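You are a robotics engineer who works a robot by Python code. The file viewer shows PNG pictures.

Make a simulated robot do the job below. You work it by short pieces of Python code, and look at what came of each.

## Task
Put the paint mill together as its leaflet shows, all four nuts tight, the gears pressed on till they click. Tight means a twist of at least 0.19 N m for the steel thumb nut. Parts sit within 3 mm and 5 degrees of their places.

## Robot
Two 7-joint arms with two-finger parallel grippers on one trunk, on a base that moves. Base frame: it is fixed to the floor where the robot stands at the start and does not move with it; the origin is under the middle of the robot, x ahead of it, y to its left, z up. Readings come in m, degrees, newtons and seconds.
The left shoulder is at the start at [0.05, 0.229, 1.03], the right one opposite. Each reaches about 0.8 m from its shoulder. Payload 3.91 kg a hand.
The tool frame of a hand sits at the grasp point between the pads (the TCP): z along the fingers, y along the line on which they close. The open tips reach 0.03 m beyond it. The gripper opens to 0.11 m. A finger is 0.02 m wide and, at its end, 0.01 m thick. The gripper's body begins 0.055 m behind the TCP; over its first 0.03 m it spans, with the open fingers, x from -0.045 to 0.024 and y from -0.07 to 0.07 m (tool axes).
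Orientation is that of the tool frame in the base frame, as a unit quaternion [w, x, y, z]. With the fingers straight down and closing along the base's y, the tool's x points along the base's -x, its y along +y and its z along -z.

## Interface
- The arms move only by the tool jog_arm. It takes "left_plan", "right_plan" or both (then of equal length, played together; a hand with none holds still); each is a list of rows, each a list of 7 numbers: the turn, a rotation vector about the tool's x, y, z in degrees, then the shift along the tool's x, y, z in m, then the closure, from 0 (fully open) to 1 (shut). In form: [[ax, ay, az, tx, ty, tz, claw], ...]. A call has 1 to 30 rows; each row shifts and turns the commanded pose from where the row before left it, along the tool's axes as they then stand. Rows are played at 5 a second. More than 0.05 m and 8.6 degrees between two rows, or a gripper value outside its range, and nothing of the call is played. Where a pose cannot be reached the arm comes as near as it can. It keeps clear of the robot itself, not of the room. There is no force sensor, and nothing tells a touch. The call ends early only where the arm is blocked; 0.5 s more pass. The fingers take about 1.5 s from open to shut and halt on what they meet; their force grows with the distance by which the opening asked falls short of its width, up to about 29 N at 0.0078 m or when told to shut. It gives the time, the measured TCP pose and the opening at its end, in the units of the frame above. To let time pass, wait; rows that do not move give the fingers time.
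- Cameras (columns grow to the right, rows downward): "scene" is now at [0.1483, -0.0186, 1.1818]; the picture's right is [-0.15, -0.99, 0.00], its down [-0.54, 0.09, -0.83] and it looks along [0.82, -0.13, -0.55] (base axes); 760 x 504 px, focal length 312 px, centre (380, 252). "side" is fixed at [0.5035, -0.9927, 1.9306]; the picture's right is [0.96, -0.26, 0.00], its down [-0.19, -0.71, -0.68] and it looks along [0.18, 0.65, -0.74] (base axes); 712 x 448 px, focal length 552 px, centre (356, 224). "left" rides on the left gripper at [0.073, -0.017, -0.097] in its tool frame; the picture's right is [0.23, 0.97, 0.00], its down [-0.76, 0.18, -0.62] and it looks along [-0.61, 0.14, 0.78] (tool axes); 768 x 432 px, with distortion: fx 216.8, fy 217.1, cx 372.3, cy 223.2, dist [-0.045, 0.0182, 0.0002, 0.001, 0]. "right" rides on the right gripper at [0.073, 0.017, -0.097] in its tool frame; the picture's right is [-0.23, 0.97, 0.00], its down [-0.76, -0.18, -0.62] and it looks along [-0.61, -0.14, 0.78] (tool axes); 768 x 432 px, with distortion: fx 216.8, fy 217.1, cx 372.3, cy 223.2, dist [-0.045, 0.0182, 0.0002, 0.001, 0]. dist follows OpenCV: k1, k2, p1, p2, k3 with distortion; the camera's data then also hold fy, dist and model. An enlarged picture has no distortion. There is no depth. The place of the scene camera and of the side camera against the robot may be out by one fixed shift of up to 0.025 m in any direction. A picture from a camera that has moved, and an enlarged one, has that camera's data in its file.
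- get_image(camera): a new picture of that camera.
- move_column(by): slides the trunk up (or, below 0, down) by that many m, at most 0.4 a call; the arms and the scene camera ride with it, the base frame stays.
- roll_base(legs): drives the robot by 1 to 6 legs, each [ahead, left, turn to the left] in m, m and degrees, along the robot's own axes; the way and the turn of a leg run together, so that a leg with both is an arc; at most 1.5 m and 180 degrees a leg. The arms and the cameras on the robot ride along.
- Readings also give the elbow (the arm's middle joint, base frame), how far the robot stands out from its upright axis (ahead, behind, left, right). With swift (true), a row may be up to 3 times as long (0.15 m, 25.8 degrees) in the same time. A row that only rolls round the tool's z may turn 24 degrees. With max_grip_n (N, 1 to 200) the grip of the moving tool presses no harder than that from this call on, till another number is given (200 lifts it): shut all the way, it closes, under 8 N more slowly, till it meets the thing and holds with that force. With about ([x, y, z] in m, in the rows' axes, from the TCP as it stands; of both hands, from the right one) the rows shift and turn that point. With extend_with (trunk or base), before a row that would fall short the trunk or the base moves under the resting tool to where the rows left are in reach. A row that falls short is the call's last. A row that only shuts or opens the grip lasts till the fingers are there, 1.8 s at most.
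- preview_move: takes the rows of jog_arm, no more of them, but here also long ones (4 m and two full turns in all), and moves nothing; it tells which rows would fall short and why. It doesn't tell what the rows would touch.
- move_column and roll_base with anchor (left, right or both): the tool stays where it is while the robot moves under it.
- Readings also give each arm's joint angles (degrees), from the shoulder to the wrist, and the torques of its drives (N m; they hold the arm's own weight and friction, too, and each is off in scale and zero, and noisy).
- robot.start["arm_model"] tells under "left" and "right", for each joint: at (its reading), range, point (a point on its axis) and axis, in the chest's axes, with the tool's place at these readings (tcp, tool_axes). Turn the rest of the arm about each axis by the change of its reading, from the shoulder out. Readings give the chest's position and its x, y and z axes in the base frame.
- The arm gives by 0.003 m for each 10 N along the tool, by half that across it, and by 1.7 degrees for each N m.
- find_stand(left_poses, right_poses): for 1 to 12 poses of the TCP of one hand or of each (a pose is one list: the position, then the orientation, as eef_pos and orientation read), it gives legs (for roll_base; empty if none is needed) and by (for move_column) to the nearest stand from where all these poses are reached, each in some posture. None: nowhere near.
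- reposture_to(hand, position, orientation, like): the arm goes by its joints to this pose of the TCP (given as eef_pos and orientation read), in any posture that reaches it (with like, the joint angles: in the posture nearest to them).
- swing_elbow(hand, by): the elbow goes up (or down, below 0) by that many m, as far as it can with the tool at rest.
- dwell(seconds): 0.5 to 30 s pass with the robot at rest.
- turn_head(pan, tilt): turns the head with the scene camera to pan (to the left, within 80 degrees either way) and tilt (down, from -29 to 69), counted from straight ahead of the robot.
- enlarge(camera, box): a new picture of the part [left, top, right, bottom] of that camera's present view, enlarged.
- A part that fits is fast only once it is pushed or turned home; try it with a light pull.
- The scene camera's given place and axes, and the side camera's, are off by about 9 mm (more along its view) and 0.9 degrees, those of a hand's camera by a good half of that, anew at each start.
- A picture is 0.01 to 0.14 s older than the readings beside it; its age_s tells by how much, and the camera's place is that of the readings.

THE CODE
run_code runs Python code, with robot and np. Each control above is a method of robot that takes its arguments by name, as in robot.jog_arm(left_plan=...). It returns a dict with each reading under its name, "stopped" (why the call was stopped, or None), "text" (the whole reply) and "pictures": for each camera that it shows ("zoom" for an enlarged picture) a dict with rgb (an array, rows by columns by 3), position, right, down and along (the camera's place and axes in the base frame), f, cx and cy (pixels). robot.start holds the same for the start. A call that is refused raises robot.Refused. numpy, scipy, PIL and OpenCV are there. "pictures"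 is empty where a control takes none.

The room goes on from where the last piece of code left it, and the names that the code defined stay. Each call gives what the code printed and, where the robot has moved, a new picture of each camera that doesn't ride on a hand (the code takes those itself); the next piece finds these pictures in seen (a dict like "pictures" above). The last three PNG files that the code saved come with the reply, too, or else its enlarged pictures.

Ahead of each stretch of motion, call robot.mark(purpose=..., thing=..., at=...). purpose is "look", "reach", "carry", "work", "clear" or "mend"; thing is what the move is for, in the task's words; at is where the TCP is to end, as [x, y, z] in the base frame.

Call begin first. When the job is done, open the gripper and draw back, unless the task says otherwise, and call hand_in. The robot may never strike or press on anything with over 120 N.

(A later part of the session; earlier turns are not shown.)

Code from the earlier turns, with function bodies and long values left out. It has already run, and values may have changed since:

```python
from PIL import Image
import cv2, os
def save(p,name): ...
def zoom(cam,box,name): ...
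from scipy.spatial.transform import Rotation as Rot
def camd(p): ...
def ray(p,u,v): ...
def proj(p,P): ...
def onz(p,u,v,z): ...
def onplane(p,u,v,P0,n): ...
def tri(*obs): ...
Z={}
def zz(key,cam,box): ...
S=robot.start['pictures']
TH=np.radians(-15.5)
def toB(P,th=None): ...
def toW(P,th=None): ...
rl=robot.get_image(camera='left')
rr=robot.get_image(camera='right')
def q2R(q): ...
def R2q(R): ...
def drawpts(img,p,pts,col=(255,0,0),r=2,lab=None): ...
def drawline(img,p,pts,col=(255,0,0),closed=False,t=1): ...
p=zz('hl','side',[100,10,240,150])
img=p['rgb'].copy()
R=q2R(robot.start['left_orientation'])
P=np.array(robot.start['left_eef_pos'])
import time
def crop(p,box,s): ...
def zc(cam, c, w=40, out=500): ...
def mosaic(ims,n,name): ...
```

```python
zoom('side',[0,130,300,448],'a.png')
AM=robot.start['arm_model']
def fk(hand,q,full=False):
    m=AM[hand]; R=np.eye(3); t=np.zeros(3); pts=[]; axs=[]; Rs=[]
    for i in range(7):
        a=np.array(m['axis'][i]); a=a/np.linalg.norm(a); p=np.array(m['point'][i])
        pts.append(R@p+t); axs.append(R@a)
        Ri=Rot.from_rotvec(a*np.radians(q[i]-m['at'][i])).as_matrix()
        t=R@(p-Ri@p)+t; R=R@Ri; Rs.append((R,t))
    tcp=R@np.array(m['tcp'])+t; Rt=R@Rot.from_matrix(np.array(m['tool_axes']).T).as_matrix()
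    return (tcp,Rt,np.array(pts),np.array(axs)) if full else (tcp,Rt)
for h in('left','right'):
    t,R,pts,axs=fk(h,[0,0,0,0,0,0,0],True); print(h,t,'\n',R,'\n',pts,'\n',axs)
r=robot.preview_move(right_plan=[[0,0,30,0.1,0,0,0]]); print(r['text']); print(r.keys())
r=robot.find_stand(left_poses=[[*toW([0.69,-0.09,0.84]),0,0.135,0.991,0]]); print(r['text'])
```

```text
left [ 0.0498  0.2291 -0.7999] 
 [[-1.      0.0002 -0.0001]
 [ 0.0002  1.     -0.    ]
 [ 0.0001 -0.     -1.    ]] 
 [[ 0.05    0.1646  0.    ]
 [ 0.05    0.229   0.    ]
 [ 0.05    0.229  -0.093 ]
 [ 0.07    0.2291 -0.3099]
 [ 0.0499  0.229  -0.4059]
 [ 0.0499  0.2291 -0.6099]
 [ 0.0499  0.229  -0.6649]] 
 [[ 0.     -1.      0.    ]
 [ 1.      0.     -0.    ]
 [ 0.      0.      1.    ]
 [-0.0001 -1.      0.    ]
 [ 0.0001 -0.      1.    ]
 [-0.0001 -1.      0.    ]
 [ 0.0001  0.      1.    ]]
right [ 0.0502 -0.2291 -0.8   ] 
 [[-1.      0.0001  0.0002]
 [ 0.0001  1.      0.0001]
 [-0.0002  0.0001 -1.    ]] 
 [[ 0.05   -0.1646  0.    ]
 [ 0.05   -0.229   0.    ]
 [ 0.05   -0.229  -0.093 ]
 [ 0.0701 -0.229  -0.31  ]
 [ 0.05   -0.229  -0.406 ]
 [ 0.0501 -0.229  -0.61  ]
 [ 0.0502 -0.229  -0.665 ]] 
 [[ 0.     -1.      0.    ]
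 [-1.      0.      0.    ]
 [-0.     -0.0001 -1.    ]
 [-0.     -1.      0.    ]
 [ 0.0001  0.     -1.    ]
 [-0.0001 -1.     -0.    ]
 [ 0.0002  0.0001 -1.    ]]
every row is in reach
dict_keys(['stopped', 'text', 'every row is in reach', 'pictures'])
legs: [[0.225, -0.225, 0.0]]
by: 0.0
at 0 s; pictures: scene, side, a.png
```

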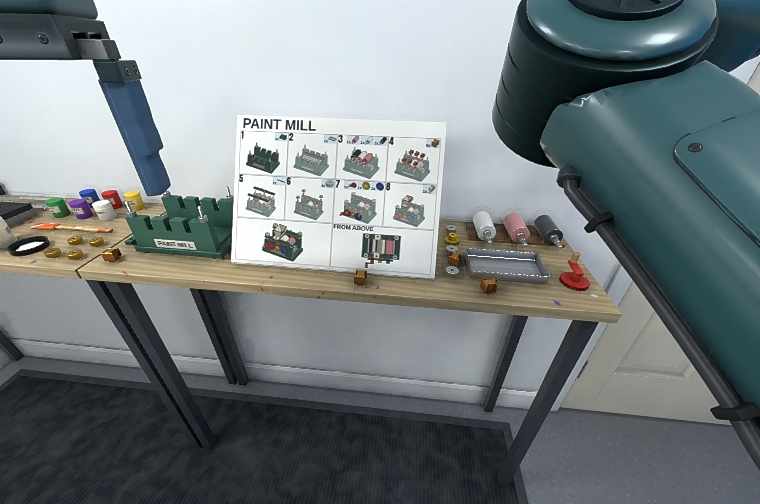

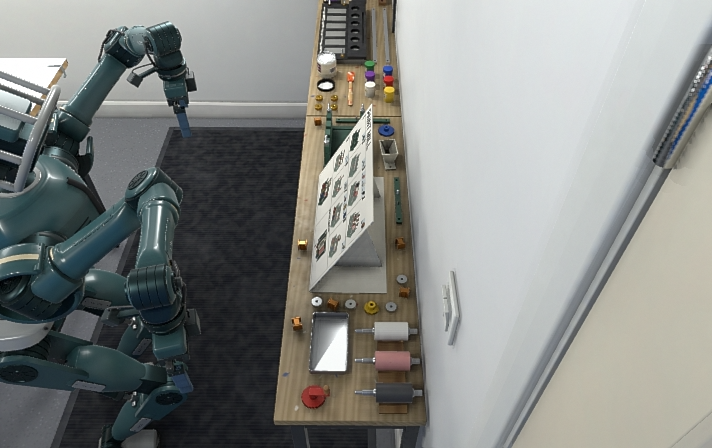

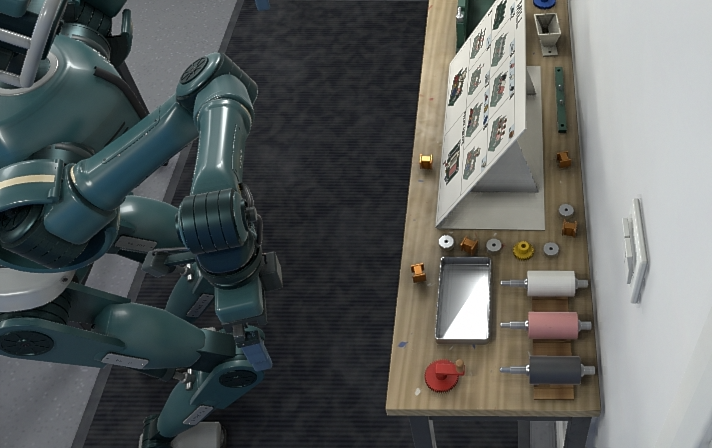

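```python
p=zz('legs','side',[0,130,300,448])
for y in(-0.08,-0.12,-0.16):
    print(y,'knee centre',onplane(p,240,376,[0,y,0],np.array([0,1,0])),'knee front',onplane(p,268,360,[0,y,0],np.array([0,1,0])),'hip',onplane(p,32,345,[0,y,0],np.array([0,1,0])),'foot',onplane(p,222,432,[0,y,0],np.array([0,1,0])))
for n,u,v in[('leg FR',505,487),('leg FL',205,446),('leg BL',240,383),('leg BR',489,410)]:
    print(n,toB(onz(S['scene'],u,v,0)))
q=zz('floor','scene',[180,330,580,504]); save(q,'a.png')
print('switch',toB(onplane(S['side'],448,308,toW([0.905,0,0]),toW([1,0,0]))))
```

```text
-0.08 knee centre [ 0.1408 -0.08    0.2635] knee front [ 0.2117 -0.08    0.3039] hip [-0.1704 -0.08    0.5702] foot [ 0.0365 -0.08    0.0115]
-0.12 knee centre [ 0.1567 -0.12    0.3365] knee front [ 0.2245 -0.12    0.3752] hip [-0.1409 -0.12    0.6298] foot [ 0.0569 -0.12    0.0956]
-0.16 knee centre [ 0.1726 -0.16    0.4096] knee front [ 0.2373 -0.16    0.4465] hip [-0.1114 -0.16    0.6894] foot [ 0.0774 -0.16    0.1797]
leg FR [ 0.6125 -0.3287  0.    ]
leg FL [0.6172 0.7001 0.    ]
leg BL [0.8668 0.6977 0.    ]
leg BR [ 0.8676 -0.3221  0.    ]
switch [ 0.905  -0.2922  1.1439]
at 0 s; pictures: a.png
```

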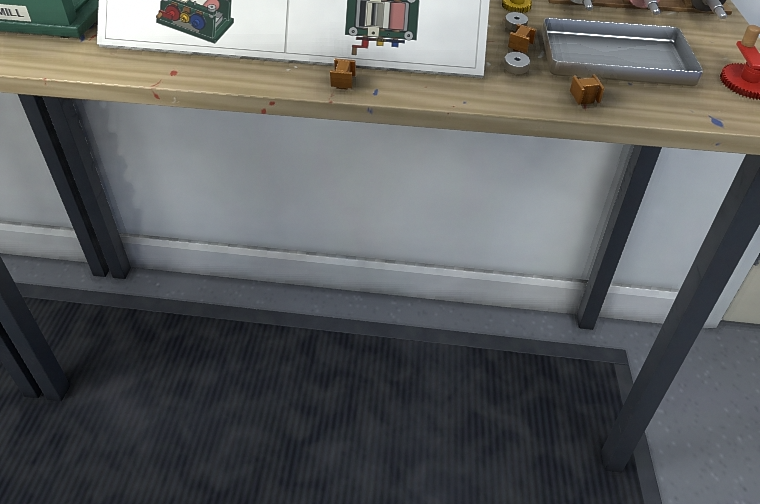

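```python
q=zz('f2','scene',[450,370,570,450]); save(q,'a.png')
q2=zz('f3','scene',[470,440,590,504]); save(q2,'b.png')
```

```text
at 0 s; pictures: a.png, b.png
```

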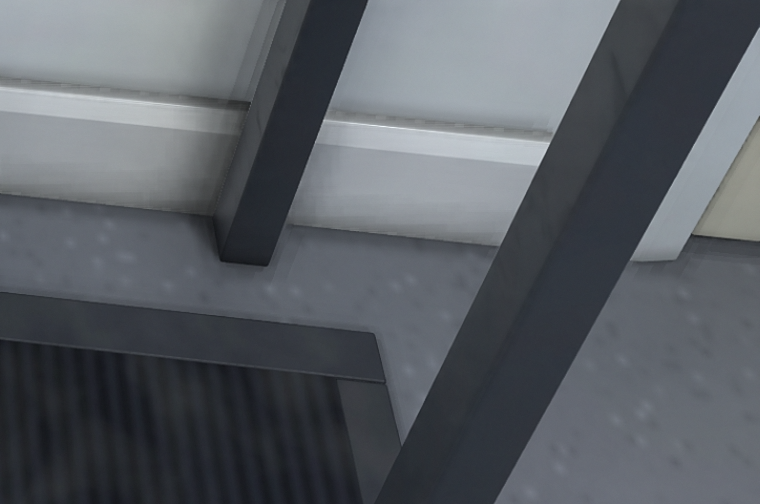

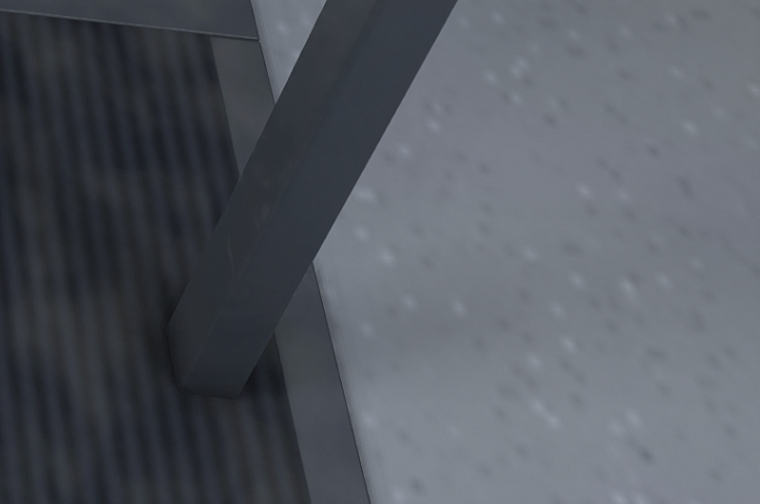

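```python
for n,p,u,v in[('back leg front L',q,221,261),('back leg front R',q,268,266),('back leg back L',q,214,217),('skirt',q,100,204),('skirt',q,400,236),('door',q,720,238),('front leg front L',q2,178,388),('front leg front R',q2,240,398),('front leg back L',q2,167,327)]:
    print(n,toB(onz(p,u,v,0)))
```

```text
back leg front L [ 0.8599 -0.3047  0.    ]
back leg front R [ 0.86   -0.3329  0.    ]
back leg back L [ 0.8884 -0.305   0.    ]
skirt [ 0.8889 -0.2349  0.    ]
skirt [ 0.889 -0.418  0.   ]
door [ 0.9106 -0.6153  0.    ]
front leg front L [ 0.6137 -0.3074  0.    ]
front leg front R [ 0.6129 -0.3378 -0.    ]
front leg back L [ 0.6408 -0.3071  0.    ]
at 0 s; pictures: none, as the robot has not moved
```

```python
ST=dict(robot.start)
def upd(r,show=True):
    for k,v in r.items():
        if k not in('pictures','text'): ST[k]=v
    if r.get('stopped'): print('STOPPED:',r['stopped'])
    if show: print(r['text'])
    return r
def pose(h): return np.array(ST[h+'_eef_pos']),q2R(ST[h+'_orientation'])
def base_to(u,v,hd=None,anchor=None,show=False):
    x,y,h=ST['robot x, y, heading']; hd=np.degrees(TH) if hd is None else hd
    W=toW([u,v,0]); d=np.array([W[0]-x,W[1]-y]); h=np.radians(h); th=np.radians(hd)-h
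    d=np.array([[np.cos(h),np.sin(h)],[-np.sin(h),np.cos(h)]])@d
    if abs(th)>1e-4:
        V=np.array([[np.sin(th),-(1-np.cos(th))],[1-np.cos(th),np.sin(th)]])/th; d=np.linalg.solve(V,d)
    kw={'anchor':anchor} if anchor else {}
    r=upd(robot.roll_base(legs=[[float(d[0]),float(d[1]),float(np.degrees(th))]],**kw),show)
    x,y,h=ST['robot x, y, heading']; print('base',toB([x,y,0])[:2],h,'t',ST['time_s'])
    return r
robot.mark(purpose='reach',thing='tray',at=toW([0.688,-0.09,0.84]).tolist())
upd(robot.move_column(by=0.15,anchor='both'))
r=base_to(0.28,-0.12,show=True)
```

```text
time_s: 2.8
left_eef_pos: [0.3813, 0.1659, 1.1193]
left_orientation: [0.0, -0.001, 1.0, 0.0]
left_gripper_width: 0.11
left_joint angles: [109.2, 46.3, -87.6, 115.1, -70.9, 98.9, -109.3]
left_joint torques: [10.41, -1.25, 4.85, -1.79, 0.23, 0.16, 0.0]
left_elbow: [0.2655, 0.4397, 1.2561]
right_eef_pos: [0.3298, -0.4572, 1.0637]
right_orientation: [0.0, -0.001, 1.0, 0.0]
right_gripper_width: 0.11
right_joint angles: [103.3, -17.2, 89.0, 113.6, 76.3, 89.4, 83.5]
right_joint torques: [11.95, -0.06, -5.71, -1.38, 0.0, 0.13, 0.0]
right_elbow: [0.3451, -0.1558, 1.2503]
trunk travel left (down, up): [-0.4, 0.103]
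robot x, y, heading: [0.0015, 0.0051, 0.2]
stands out: [0.427, 0.295, 0.499, 0.527]
chest position: [-0.0004, -0.0002, 1.1805]
chest axes: [[1.0, 0.0, -0.0001], [0.0, 1.0, 0.0], [0.0001, 0.0, 1.0]]
head pan, tilt: [-8.9, 33.4]
time_s: 5.3
left_eef_pos: [0.6485, -0.1399, 1.1179]
left_orientation: [0.0, 0.139, 0.99, -0.001]
left_gripper_width: 0.11
left_joint angles: [109.3, 46.3, -87.6, 115.1, -70.8, 98.9, -109.4]
left_joint torques: [10.22, -1.2, 4.43, -1.34, 0.03, 0.05, 0.07]
left_elbow: [0.6132, 0.156, 1.2567]
right_eef_pos: [0.4273, -0.7262, 1.0629]
right_orientation: [0.0, 0.139, 0.99, 0.0]
right_gripper_width: 0.11
right_joint angles: [103.4, -17.2, 88.9, 113.6, 76.2, 89.5, 83.5]
right_joint torques: [11.33, -0.38, -5.36, -1.21, 0.12, 0.02, 0.0]
right_elbow: [0.5206, -0.439, 1.2501]
trunk travel left (down, up): [-0.4, 0.103]
robot x, y, heading: [0.2337, -0.1945, -16.2]
stands out: [0.426, 0.295, 0.499, 0.527]
chest position: [0.2353, -0.1947, 1.1792]
chest axes: [[0.9608, -0.2771, 0.0003], [0.2771, 0.9608, -0.0002], [-0.0002, 0.0003, 1.0]]
head pan, tilt: [-8.9, 33.4]
base [ 0.2772 -0.125 ] -16.2 t 5.3
at 5 s; pictures: scene, side
```

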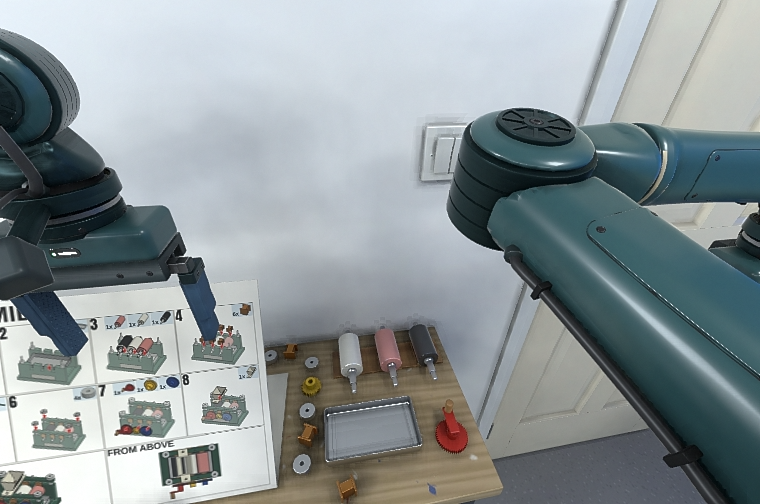

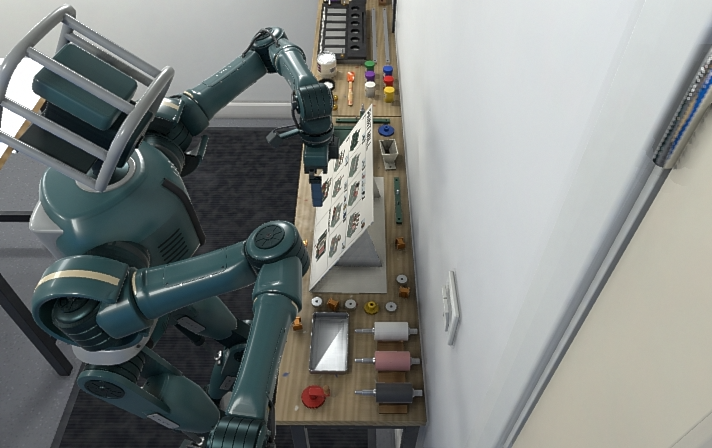

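```python
VIEWS={}
def snap(cam,key=None,tiles=True):
    """full picture plus a sharp undistorted mosaic, kept with the readings"""
    r=robot.get_image(camera=cam); p=r['pictures'][cam]
    v={'cam':cam,'full':p,'st':{k:ST[k] for k in ST if k!='arm_model'}}
    if key: VIEWS[key]=v
    return v
v=snap('scene','sc1')
upd(robot.turn_head(pan=0,tilt=56),False)
v=snap('scene','sc2'); v=snap('left','L1')
Image.fromarray(v['full']['rgb']).resize((1536,864),Image.BICUBIC).save('a.png')
p=zz('t','left',[200,130,560,330]); save(p,'b.png'); print({k:v for k,v in p.items() if k!='rgb'})
```

```text
{'position': array([ 0.5739, -0.1377,  1.2171]), 'right': array([0.0499, 0.9987, 0.0013]), 'down': array([ 0.7811, -0.0398,  0.6232]), 'along': array([ 0.6225, -0.0301, -0.782 ]), 'f': 450.4, 'cx': 368.4, 'cy': 203.0, 'age_s': 0.044}
at 7 s; pictures: scene, side, a.png, b.png
```

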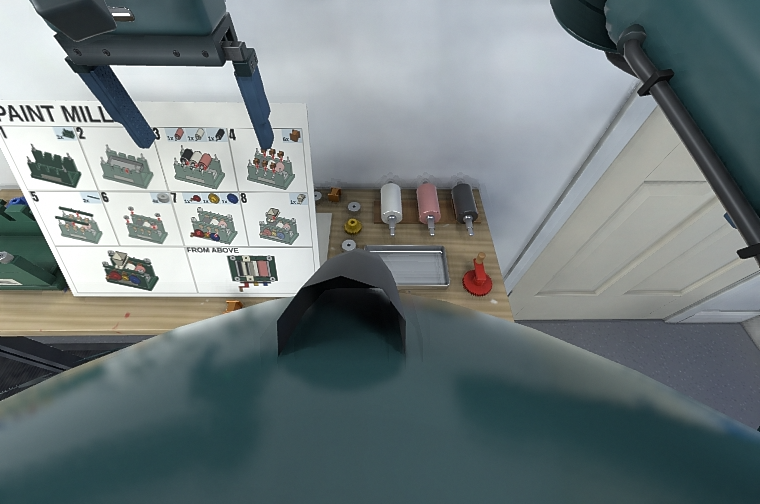

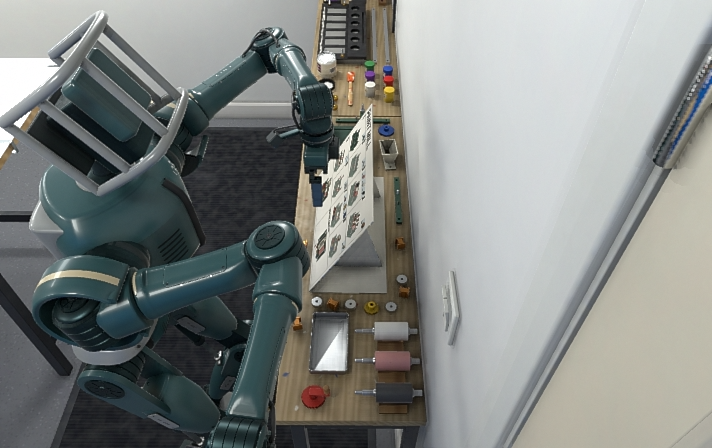

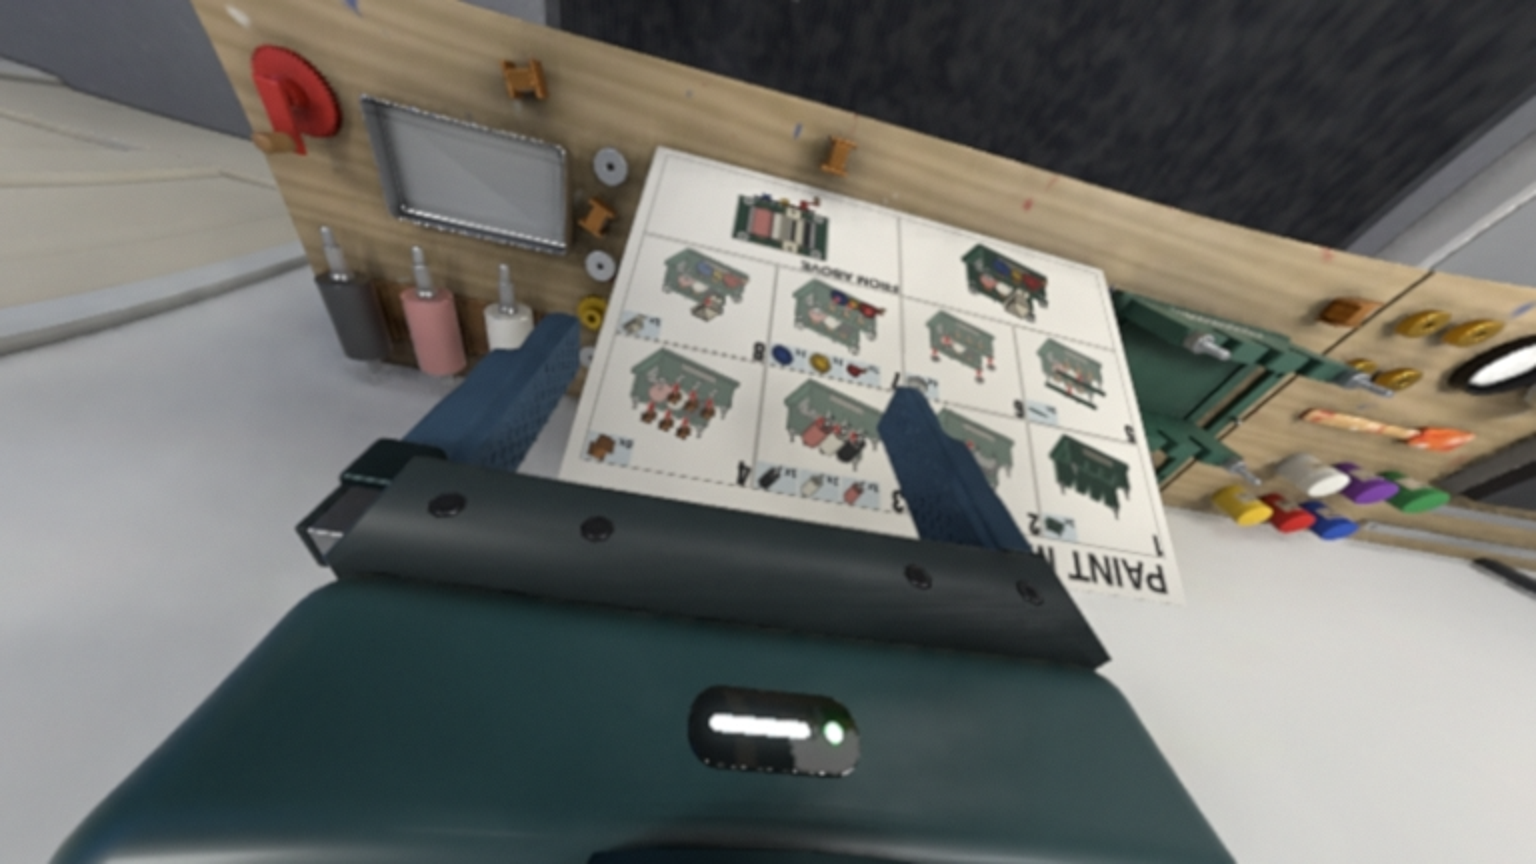

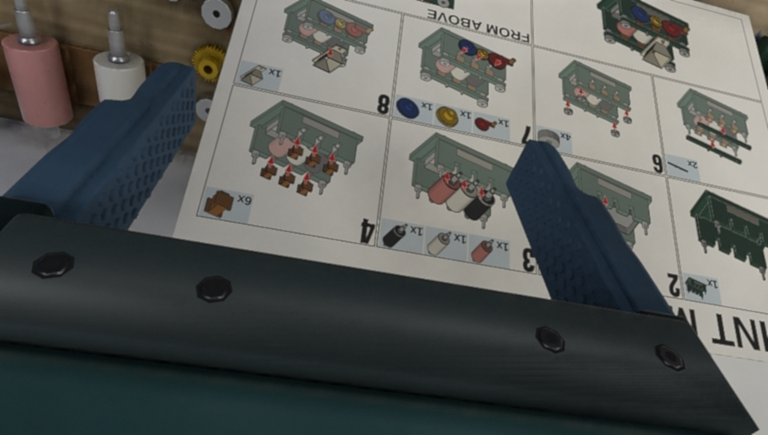

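```python
SZ={'scene':(760,504),'side':(712,448),'left':(768,432),'right':(768,432)}
def hires(cam,box=None,s=3.0):
    """stitch enlargements into one pinhole picture at s times the camera's scale"""
    W,H=SZ[cam]; box=box or [0,0,W,H]
    tw,th=W/s,H/s
    nx=max(1,int(np.ceil((box[2]-box[0])/(tw*0.88)))) if box[2]-box[0]>tw else 1
    ny=max(1,int(np.ceil((box[3]-box[1])/(th*0.88)))) if box[3]-box[1]>th else 1
    xs=np.linspace(box[0],box[2]-tw,nx) if nx>1 else [(box[0]+box[2]-tw)/2]
    ys=np.linspace(box[1],box[3]-th,ny) if ny>1 else [(box[1]+box[3]-th)/2]
    T=[]
    for y in ys:
        for x in xs:
            x0=int(round(min(max(x,0),W-tw))); y0=int(round(min(max(y,0),H-th)))
            T.append(robot.enlarge(camera=cam,box=[x0,y0,int(round(x0+tw)),int(round(y0+th))])['pictures']['zoom'])
    if len(T)==1: o=dict(T[0]); o['cam']=cam; o['st']={k:ST[k] for k in ST if k!='arm_model'}; return o
    f=float(np.median([t['f'] for t in T]))
    lo=np.min([[-t['cx']/t['f']*f,-t['cy']/t['f']*f] for t in T],0); hi=np.max([[(t['rgb'].shape[1]-1-t['cx'])/t['f']*f,(t['rgb'].shape[0]-1-t['cy'])/t['f']*f] for t in T],0)
    w,h=(hi-lo).astype(int); acc=np.zeros((h,w,3),np.float32); wt=np.zeros((h,w),np.float32)
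    for t in T:
        k=f/t['f']; M=np.array([[k,0,-k*t['cx']-lo[0]],[0,k,-k*t['cy']-lo[1]]])
        hh,ww=t['rgb'].shape[:2]; m=np.minimum.outer(np.minimum(np.arange(hh),np.arange(hh)[::-1]),np.minimum(np.arange(ww),np.arange(ww)[::-1])).astype(np.float32).clip(0,30)+1e-3
        mm=cv2.warpAffine(m,M,(w,h)); acc+=cv2.warpAffine(t['rgb'],M,(w,h),flags=cv2.INTER_CUBIC,borderMode=cv2.BORDER_REPLICATE).astype(np.float32)*mm[...,None]; wt+=mm
    o={k:T[0][k] for k in('position','right','down','along')}
    o.update(rgb=(acc/np.maximum(wt,1e-6)[...,None]).clip(0,255).astype(np.uint8),f=f,cx=-lo[0],cy=-lo[1],cam=cam,st={k:ST[k] for k in ST if k!='arm_model'})
    return o
t0=time.time()
HV={}
HV['L1']=hires('left',[60,0,720,330],4); print(time.time()-t0,HV['L1']['rgb'].shape)
HV['sc2']=hires('scene',[0,90,520,330],4)
HV['side']=hires('side',[260,80,450,430],6); print(time.time()-t0,HV['side']['rgb'].shape)
def sub(p,c,w,h=None,s=1.0,gain=1.0):
    """virtual crop of picture p round pixel c, with its own intrinsics"""
    h=h or w; x0=c[0]-w/2; y0=c[1]-h/2
    M=np.array([[s,0,-s*x0],[0,s,-s*y0]])
    o=dict(p); im=cv2.warpAffine(p['rgb'],M,(int(w*s),int(h*s)),flags=cv2.INTER_CUBIC if s>=1 else cv2.INTER_AREA)
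    if gain!=1: im=(255*(im/255.)**(1/gain)).astype(np.uint8)
    o.update(rgb=im,f=p['f']*s,cx=(p['cx']-x0)*s,cy=(p['cy']-y0)*s); return o
P,R=pose('left'); ims=[]
for sg in(-1,1):
    c=proj(HV['L1'],P+R@np.array([0,sg*0.058,0.015]))[0]; q=sub(HV['L1'],c,300,300,2.4,1.6); Z['f%d'%sg]=q
    img=q['rgb'].copy()
    drawline(img,q,[P+R@np.array([x,sg*y,0.03]) for x,y in[(-.01,.055),(.01,.055),(.01,.065),(-.01,.065)]],(255,255,0),True)
    for x in(-.01,.01): drawline(img,q,[P+R@np.array([x,sg*.055,z]) for z in(0.03,-0.03)],(255,255,0))
    ims.append(Image.fromarray(img))
mosaic(ims,2,'a.png')
p=HV['L1']; Rc=np.stack([p['right'],p['down'],p['along']],1); print(R.T@(p['position']-P),'\n',R.T@Rc)
```

```text
28.691524744033813 (1323, 2617, 3)
58.830846309661865 (2089, 1135, 3)
[ 0.0728 -0.0183 -0.0993] 
 [[ 0.2271 -0.762  -0.6065]
 [ 0.9738  0.1756  0.144 ]
 [-0.0033 -0.6233  0.7819]]
at 7 s; pictures: a.png
```

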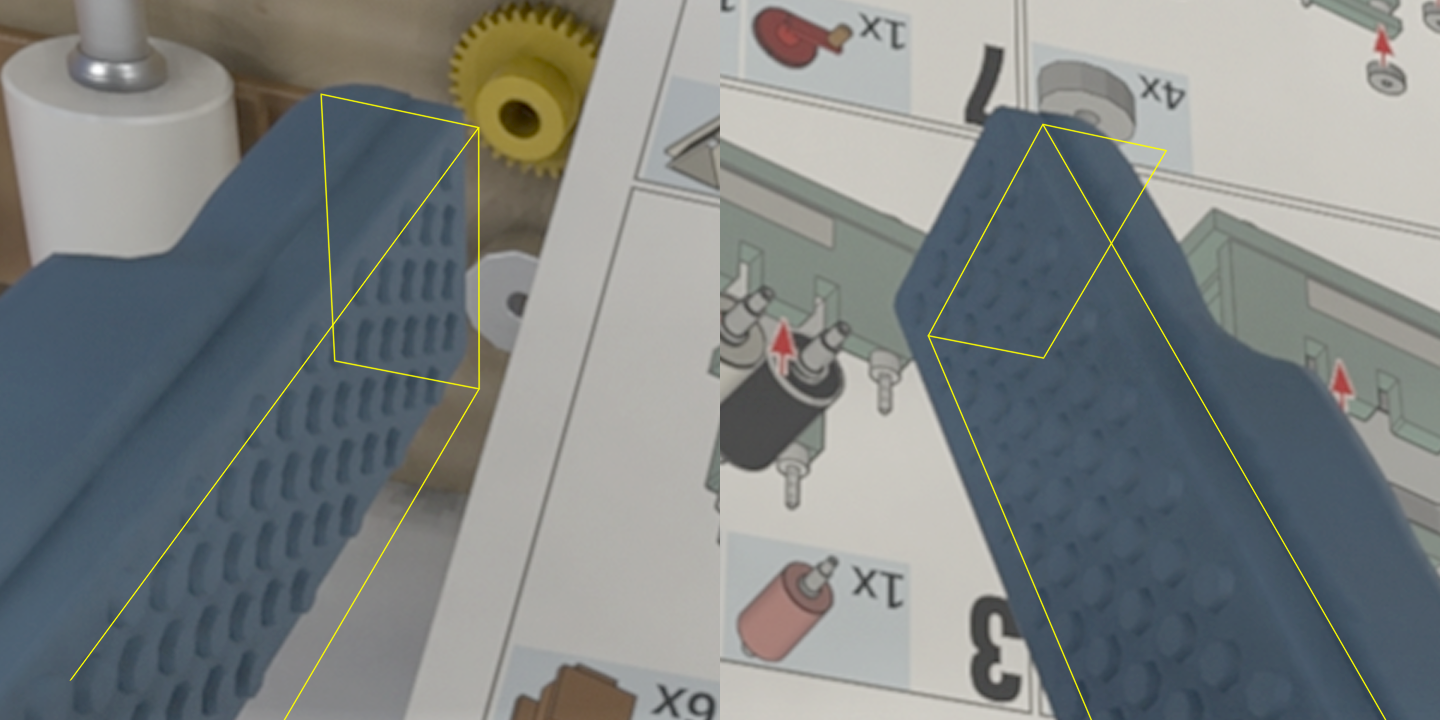

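```python
print(ST['left_eef_pos'],ST['left_orientation'],ST['left_joint angles'],ST['chest position'],ST['robot x, y, heading'])
print(VIEWS['sc1']['st']['left_eef_pos'],VIEWS['sc1']['st']['chest position'])
r=robot.get_image(camera='left'); print({k:v for k,v in r.items() if k!='pictures'}); print(r['pictures']['left']['position'])
def fkw(h,st=None):
    st=st or ST
    t,R=fk(h,st[h+'_joint angles']); C=Rot.from_matrix(np.array(st['chest axes']).T).as_matrix(); return np.array(st['chest position'])+C@t,C@R
print(fkw('left'))
print(os.listdir('.'))
f=[x for x in os.listdir('.') if 'zoom' in x][0]
print(Image.open(f).info)
```

```text
[0.6489, -0.1404, 1.1178] [0.0, 0.139, 0.99, -0.001] [109.3, 46.3, -87.6, 115.1, -70.8, 98.9, -109.4] [0.2357, -0.1952, 1.1792] [0.2339, -0.1947, -16.2]
[0.6485, -0.1399, 1.1179] [0.2353, -0.1947, 1.1792]
{'stopped': None, 'text': 'taken', 'taken': ''}
[ 0.5739 -0.1377  1.2171]
(array([ 0.6485, -0.1405,  1.1185]), array([[-0.9608,  0.2771, -0.0001],
       [ 0.2771,  0.9608, -0.0004],
       [-0.    , -0.0004, -1.    ]]))
['now.json', '.link', '.new', 'a.png', '.mark', 'c.png', '.shown', 'printed.txt', 'pics', 'b.png']
Traceback (most recent call last):
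  File "code17", line 10, in <module>
    f=[x for x in os.listdir('.') if 'zoom' in x][0]
      ~~~~~~~~~~~~~~~~~~~~~~~~~~~~~~~~~~~~~~~~~~~^^^
IndexError: list index out of range
at 7 s; pictures: none, as the robot has not moved
```

```python
from scipy.interpolate import PchipInterpolator
from scipy.spatial.transform import Slerp
def RB(yaw=0,tu=0,tv=0):
    """tool orientation: fingers down, camera toward the robot, closing along v; yaw about z, then lean: tu>0 top toward +v (left), tv>0 top toward the robot"""
    R0=np.diag([-1.,1,-1])
    R=Rot.from_euler('y',-tv,degrees=True).as_matrix()@Rot.from_euler('x',-tu,degrees=True).as_matrix()@Rot.from_euler('z',yaw,degrees=True).as_matrix()@R0
    return Rot.from_euler('z',TH).as_matrix()@R
def camT(p):
    Rc=Rot.from_matrix(np.stack([p['right'],p['down'],p['along']],1)).as_matrix(); return np.array(p['position'],float),Rc
MOUNT={'left':[np.array([0.073,-0.017,-0.097]),None],'right':[np.array([0.073,0.017,-0.097]),None]}
MLOG={'left':[],'right':[]}
for h,rr_ in(('left',rl),('right',rr)):
    c,Rc=camT(rr_['pictures'][h]); P0=np.array(robot.start[h+'_eef_pos']); R0=q2R(robot.start[h+'_orientation'])
    MOUNT[h][1]=R0.T@Rc; MLOG[h].append((R0.T@(c-P0),R0.T@Rc))
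def tool_from(p,h):
    c,Rc=camT(p); R=Rc@MOUNT[h][1].T; return c-R@MOUNT[h][0],R
CUR={}; CLAW={'left':0.0,'right':0.0}
def sense(h):
    p=robot.get_image(camera=h)['pictures'][h]; CUR[h]=tool_from(p,h); CUR[h+'_pic']=p
    c,Rc=camT(p); P0,R0=pose(h); MLOG[h].append((R0.T@(c-P0),R0.T@Rc))
    return CUR[h]
def W2C(w): return float(np.clip(1-w/0.11,0,1))
def path(P0,R0,c0,wps,vmax=0.035,wmax=7.0,slow=None,nmin=2):
    """wps: (P world,R,claw); smooth path through them; slow: step length over the last leg"""
    Ps=[P0]+[np.array(w[0],float) for w in wps]; Rs=[R0]+[w[1] for w in wps]; Cs=[c0]
    for w in wps: Cs.append(Cs[-1] if len(w)<3 or w[2] is None else w[2])
    L=[]
    for i in range(len(wps)):
        d=np.linalg.norm(Ps[i+1]-Ps[i]); rv=Rot.from_matrix(Rs[i].T@Rs[i+1]).as_rotvec(); a=np.degrees(np.linalg.norm(rv))
        vm=wps[i][3] if len(wps[i])>3 else (slow if(slow and i==len(wps)-1) else vmax)
        L.append(max(d/vm,a/wmax,abs(Cs[i+1]-Cs[i])*7.5,0.5))
    t=np.r_[0,np.cumsum(L)]; fp=PchipInterpolator(t,toB(np.array(Ps))); sl=Slerp(t,Rot.from_matrix(np.array(Rs)))
    n=max(nmin,int(np.ceil(t[-1]))+1)
    while True:
        w=np.ones(n); 
        if n>=4: w[0]=0.55; w[-1]=0.45
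        s=np.cumsum(w)/w.sum()*t[-1]; s[-1]=t[-1]
        PP=toW(fp(s)); RR=sl(s).as_matrix(); CC=np.interp(s,t,Cs)
        rows=[]; p,R=P0,R0; ok=True
        for a,b,c in zip(PP,RR,CC):
            rv=np.degrees(Rot.from_matrix(R.T@b).as_rotvec()); tr=R.T@(a-p)
            if np.linalg.norm(rv)>8.5 or np.linalg.norm(tr)>0.049: ok=False
            rows.append([*map(float,rv),*map(float,tr),float(c)]); p,R=a,b
        if ok: return rows,list(zip(PP,RR,CC))
        n+=1
def report(h):
    P,R=CUR[h]; e=np.degrees(Rot.from_matrix(Rot.from_euler('z',-TH).as_matrix()@R@np.diag([-1.,1,-1])).as_euler('zxy'))
    print(f"{h} B",toB(P),f"yaw {e[0]:.2f} tu {-e[1]:.2f} tv {-e[2]:.2f} w",ST[h+'_gripper_width'],'q',ST[h+'_joint angles'],'elb',toB(ST[h+'_elbow']).round(3),'t',ST['time_s'])
    print('   tq',ST[h+'_joint torques'])
def play(h,rows,**kw):
    for i in range(0,len(rows),30):
        r=upd(robot.jog_arm(**{h+'_plan':rows[i:i+30]},**kw),False)
        if r.get('stopped'): print(r['text']); break
    CLAW[h]=rows[-1][6]; sense(h); report(h); return r
def go(h,wps,vmax=0.035,slow=None,check=True,wmax=7.0,**kw):
    P0,R0=CUR[h]; rows,tr=path(P0,R0,CLAW[h],wps,vmax=vmax,slow=slow,wmax=wmax)
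    if check:
        t=robot.preview_move(**{h+'_plan':rows[:30]})['text']
        if 'every row is in reach' not in t: print('PREVIEW:',t); return None
    r=play(h,rows,**kw)
    P,R=CUR[h]; print('   rows',len(rows),'err mm',(toB(P-np.array(wps[-1][0]))*1000).round(2),'deg',np.degrees(Rot.from_matrix(R@wps[-1][1].T).as_rotvec()).round(2))
    return r
sense('left'); sense('right'); report('left')
robot.mark(purpose='reach',thing='tray',at=toW([0.68,-0.093,0.838]).tolist())
go('left',[(toW([0.672,-0.075,1.04]),RB(),0.4),(toW([0.678,-0.095,0.925]),RB(),W2C(0.022))])
HV['L2']=hires('left',[100,0,680,300],3); save(HV['L2'],'a.png')
```

```text
left B [0.663  0.0372 1.1202] yaw -0.49 tu -0.10 tv 0.02 w 0.11 q [109.3, 46.3, -87.6, 115.1, -70.8, 98.9, -109.4] elb [0.549 0.314 1.257] t 6.6
   tq [10.29, -1.57, 5.31, -1.7, 0.11, 0.08, -0.01]
left B [ 0.68   -0.094   0.9253] yaw 0.02 tu -0.11 tv -0.05 w 0.0223 q [89.8, 21.6, -101.6, 104.6, -93.0, 78.9, -96.1] elb [0.629 0.196 1.174] t 8.9
   tq [12.78, -0.58, 5.7, 0.63, 0.17, -0.01, 0.05]
   rows 9 err mm [2.   1.01 0.26] deg [0.12 0.02 0.02]
at 9 s; pictures: scene, side, a.png
```

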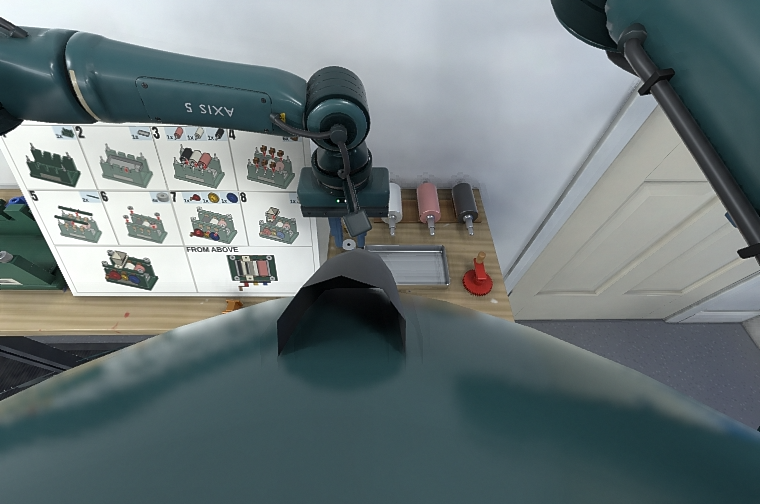

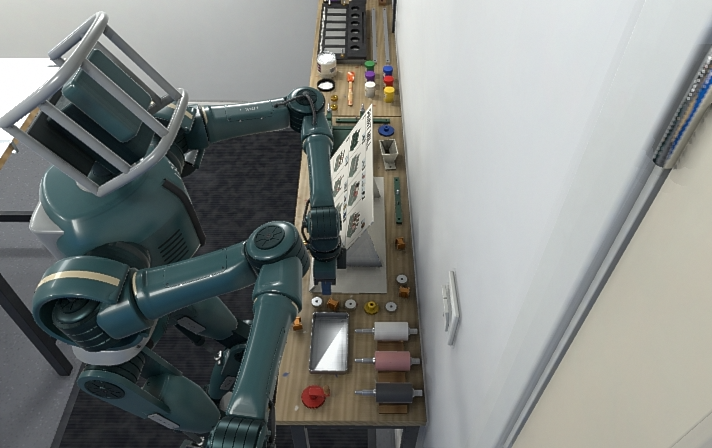

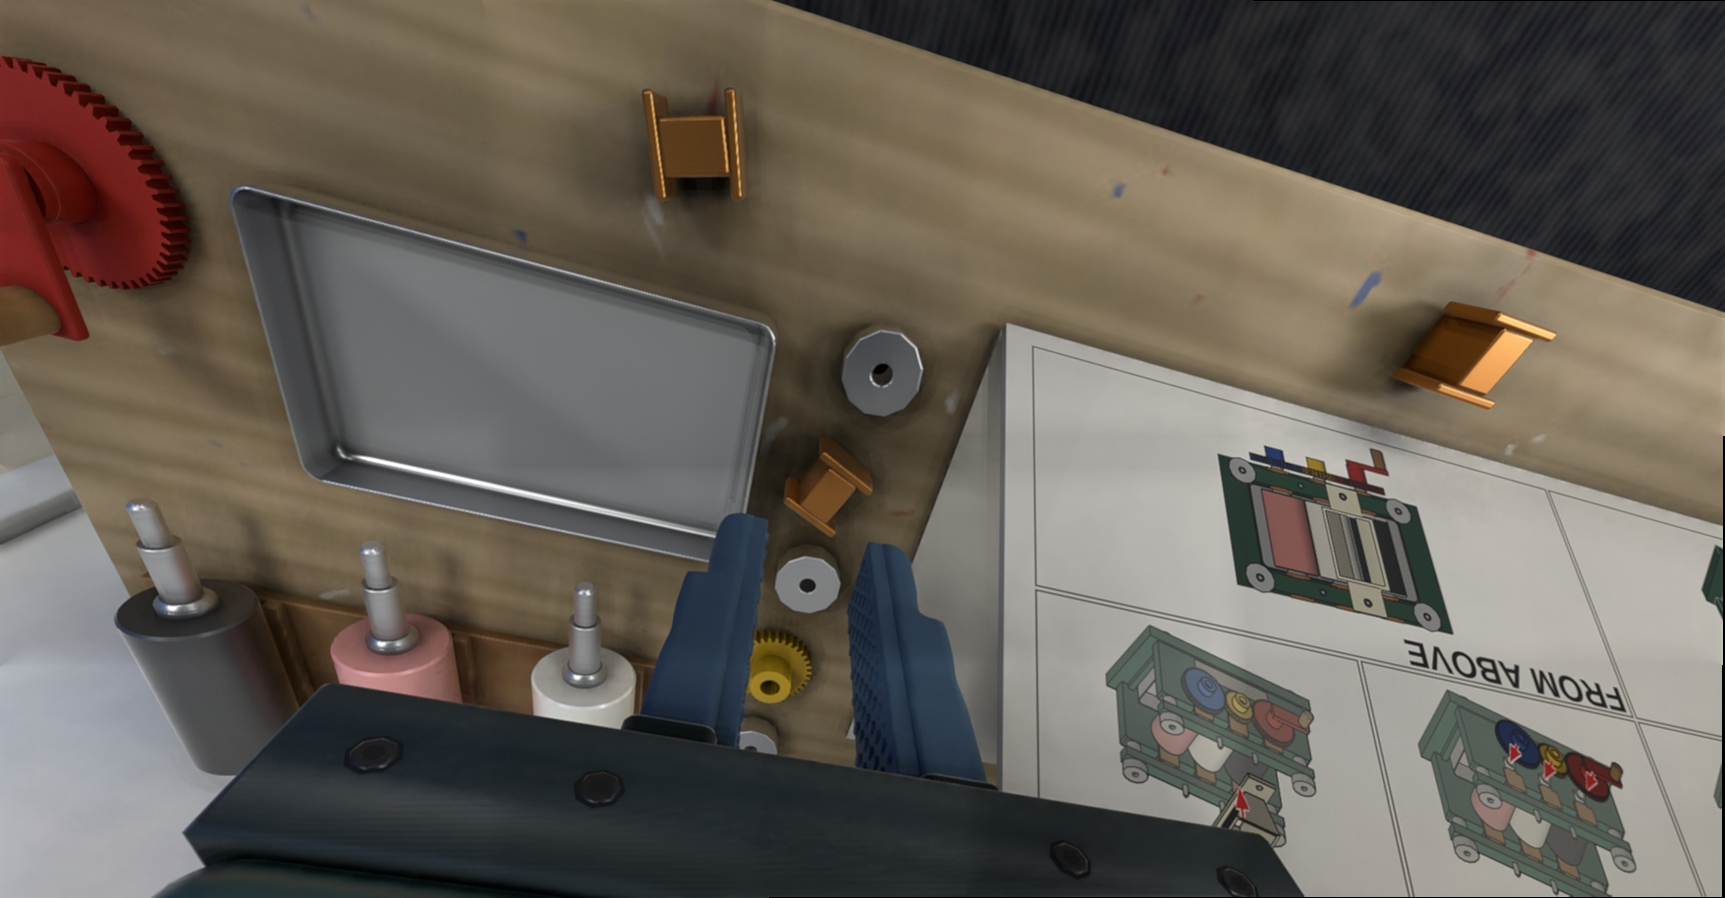

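```python
CAL={'left':np.zeros(6),'right':np.zeros(6),'scene':np.zeros(6),'side':np.zeros(6)}
def corr(p,d=None):
    """picture with the mount correction applied (rotvec, shift in camera axes)"""
    if p.get('corrected'): p=p['raw']
    d=CAL[p['cam']] if d is None else d
    c,Rc=camT(p); R2=Rc@Rot.from_rotvec(d[:3]).as_matrix()
    o=dict(p); o.update(position=c+Rc@d[3:],right=R2[:,0],down=R2[:,1],along=R2[:,2],corrected=True,raw=p); return o
def rectify(p,O,ex,ey,w,h,res):
    xs,ys=np.meshgrid(np.arange(w)*res,np.arange(h)*res)
    X=O+xs[...,None]*ex+ys[...,None]*ey
    uv=proj(p,X.reshape(-1,3)).reshape(h,w,2).astype(np.float32)
    front=((X-p['position'])@p['along'])>0.01; uv[~front]=-100
    j=np.median(np.linalg.norm(np.diff(uv,axis=1),axis=2)); src=p['rgb']
    if j>1.5: src=cv2.GaussianBlur(src,(0,0),0.35*j)
    return cv2.remap(src,uv[...,0],uv[...,1],cv2.INTER_LINEAR)
def plane_tracks(keys,O,ex,ey,w,h,res,rad=14,search=40,nmax=150,minq=0.02,thr=0.85,mask=None):
    ps=[corr(HV[k]) for k in keys]; ims=[cv2.cvtColor(rectify(p,O,ex,ey,w,h,res),cv2.COLOR_RGB2GRAY) for p in ps]
    m=cv2.erode((ims[0]>0).astype(np.uint8),np.ones((2*rad+5,2*rad+5),np.uint8))
    if mask is not None: m=m*mask
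    F=cv2.goodFeaturesToTrack(ims[0],nmax,minq,rad*1.5,mask=m,blockSize=7); out=[]
    for x,y in F[:,0].astype(int):
        if x<rad or y<rad or x>=w-rad or y>=h-rad: continue
        t=ims[0][y-rad:y+rad+1,x-rad:x+rad+1]; tr={keys[0]:proj(ps[0],O+x*res*ex+y*res*ey)[0]}
        for k,p,im in zip(keys[1:],ps[1:],ims[1:]):
            x0,y0=max(0,x-rad-search),max(0,y-rad-search); s=im[y0:y+rad+search+1,x0:x+rad+search+1]
            c=cv2.matchTemplate(s,t,cv2.TM_CCOEFF_NORMED); j,i=np.unravel_index(np.nanargmax(c),c.shape)
            if c[j,i]<thr or i in(0,c.shape[1]-1) or j in(0,c.shape[0]-1): continue
            dx=(c[j,i-1]-c[j,i+1])/(2*(c[j,i-1]-2*c[j,i]+c[j,i+1])); dy=(c[j-1,i]-c[j+1,i])/(2*(c[j-1,i]-2*c[j,i]+c[j+1,i]))
            tr[k]=proj(p,O+(x0+i+dx+rad)*res*ex+(y0+j+dy+rad)*res*ey)[0]
        if len(tr)>1: out.append(tr)
    return out,ims
eU,eV,eZ=toW([1,0,0]),toW([0,1,0]),np.array([0,0,1.])
k=HV['L1']['f']/216.8
def fullpx(v,key,u,w):  # pixel of the full picture -> pixel of the mosaic
    o,d=ray(v,u,w); return proj(HV[key],o+d)[0]
L1f=VIEWS['L1']['full']
Xbr,e=tri((L1f,329.5,73),(HV['L2'],1006,323)); print('leaflet BR',toB(Xbr),e)
print('nut1',toB(tri((L1f,305,83),(HV['L2'],881,374))[0]),'nut2',toB(tri((L1f,299.5,132.5),(HV['L2'],807,585))[0]))
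sl_=np.array([0.517,0,0.856]); eL=toW(sl_)
O=Xbr-0.01*eV-0.01*eL
trL,ims=plane_tracks(['L1','L2','sc2'],O,eV,eL,1100,800,0.0004,search=60)
print(len(trL),sum('L2' in t for t in trL),sum('sc2' in t for t in trL))
O2=toW([0.57,-0.36,0.80]); 
ims2=[rectify(corr(HV[k]),O2,eV,eU,1100,700,0.0005) for k in('L1','L2','sc2','side')]
mosaic([Image.fromarray(i[::-1,::-1]).resize((825,525)) for i in ims2],2,'a.png')
```

```text
leaflet BR [ 0.6304 -0.0418  0.7932] [0.0012 0.0012]
nut1 [ 0.6517 -0.0781  0.804 ] nut2 [ 0.7313 -0.0843  0.8087]
132 38 132
at 9 s; pictures: a.png
```

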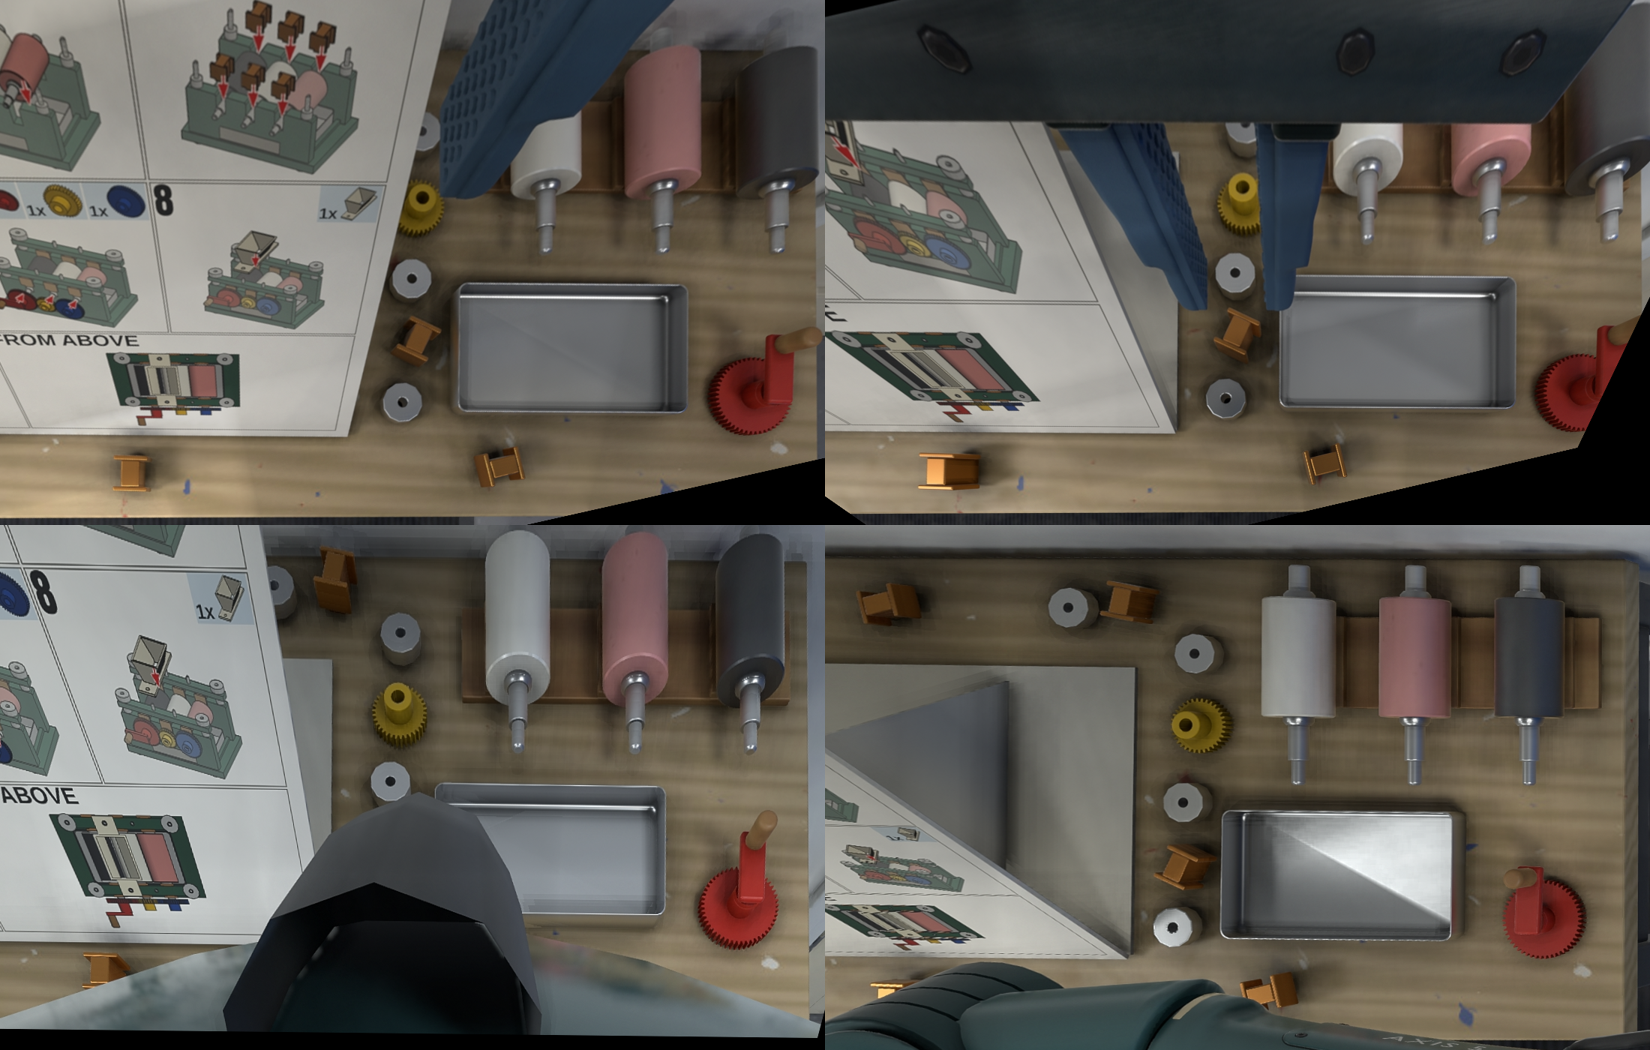

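```python
O2=toW([0.57,-0.36,0.79])
m=np.zeros((700,1100),np.uint8); m[20:105,:]=1; m[20:105,385:480]=0; m[:110,860:]=0
trT,imsT=plane_tracks(['L2','L1','side','sc2'],O2,eV,eU,1100,700,0.0005,rad=12,search=60,nmax=30,minq=0.002,thr=0.8,mask=m)
img=cv2.cvtColor(imsT[0],cv2.COLOR_GRAY2RGB)
for i,t in enumerate(trT):
    X=onz(corr(HV['L2']),*t['L2'],0.79); x,y=(X-O2)@eV/0.0005,(X-O2)@eU/0.0005
    if 'L1' in t:
        cv2.circle(img,(int(x),int(y)),12,(255,0,0)); cv2.putText(img,str(i),(int(x),int(y)+30),0,0.5,(255,0,0))
        print(i,[(k,toB(onz(corr(HV[k]),*t[k],0.79))[:2].round(4).tolist()) for k in t])
Image.fromarray(img[:200]).save('a.png')
```

```text
0 [('L2', [0.592, -0.023]), ('L1', [0.59, -0.0231])]
1 [('L2', [0.5935, 0.068]), ('L1', [0.5917, 0.0671])]
2 [('L2', [0.585, -0.012]), ('L1', [0.5831, -0.0121]), ('side', [0.614, -0.0344]), ('sc2', [0.585, 0.0128])]
3 [('L2', [0.6115, 0.0165]), ('L1', [0.6095, 0.016]), ('side', [0.6328, -0.0082])]
4 [('L2', [0.6065, -0.1785]), ('L1', [0.6044, -0.1773]), ('side', [0.6041, -0.1488]), ('sc2', [0.6238, -0.1748])]
5 [('L2', [0.6035, 0.0595]), ('L1', [0.6015, 0.0587])]
6 [('L2', [0.607, -0.2025]), ('L1', [0.6046, -0.2119]), ('side', [0.6037, -0.1985])]
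7 [('L2', [0.612, -0.113]), ('L1', [0.6099, -0.1121]), ('side', [0.6295, -0.0891])]
8 [('L2', [0.585, -0.072]), ('L1', [0.6131, -0.0971]), ('side', [0.583, -0.0991])]
9 [('L2', [0.622, -0.113]), ('L1', [0.6194, -0.1123]), ('side', [0.6351, -0.0913]), ('sc2', [0.5955, -0.1033])]
10 [('L2', [0.599, -0.112]), ('L1', [0.5969, -0.1116])]
11 [('L2', [0.6, -0.1015]), ('L1', [0.5978, -0.1014]), ('sc2', [0.5866, -0.1147])]
12 [('L2', [0.6015, -0.066]), ('L1', [0.5995, -0.0661])]
13 [('L2', [0.6145, 0.068]), ('L1', [0.6124, 0.0693]), ('side', [0.6435, 0.0823]), ('sc2', [0.5927, 0.0818])]
14 [('L2', [0.6155, -0.1]), ('L1', [0.6132, -0.0996]), ('side', [0.6315, -0.1064]), ('sc2', [0.5868, -0.1105])]
15 [('L2', [0.6025, -0.019]), ('L1', [0.6217, 0.0051]), ('side', [0.6215, 0.0044])]
16 [('L2', [0.608, 0.0315]), ('L1', [0.6059, 0.0315]), ('sc2', [0.6328, 0.0431])]
17 [('L2', [0.596, 0.05]), ('L1', [0.6225, 0.0285]), ('side', [0.6229, 0.0414])]
18 [('L2', [0.621, 0.0355]), ('L1', [0.6183, 0.0242])]
19 [('L2', [0.5825, 0.014]), ('L1', [0.5803, 0.0075]), ('sc2', [0.5914, 0.0343])]
20 [('L2', [0.584, 0.0665]), ('L1', [0.5994, 0.0762]), ('side', [0.6015, 0.0872]), ('sc2', [0.5932, 0.089])]
21 [('L2', [0.585, 0.026]), ('L1', [0.582, 0.0161])]
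22 [('L2', [0.602, 0.024]), ('L1', [0.6001, 0.0318])]
23 [('L2', [0.581, 0.057]), ('L1', [0.5789, 0.0629])]
24 [('L2', [0.622, -0.25]), ('L1', [0.6198, -0.2481]), ('sc2', [0.5961, -0.2501])]
25 [('L2', [0.611, -0.064]), ('L1', [0.6284, -0.0724]), ('side', [0.6303, -0.0413])]
26 [('L2', [0.585, -0.0875]), ('L1', [0.583, -0.0868]), ('side', [0.5827, -0.1024]), ('sc2', [0.5868, -0.1132])]
27 [('L2', [0.612, -0.194]), ('L1', [0.6095, -0.2051]), ('side', [0.6315, -0.1792]), ('sc2', [0.6237, -0.1843])]
28 [('L2', [0.6085, -0.2155]), ('L1', [0.6061, -0.2222])]
at 9 s; pictures: a.png
```

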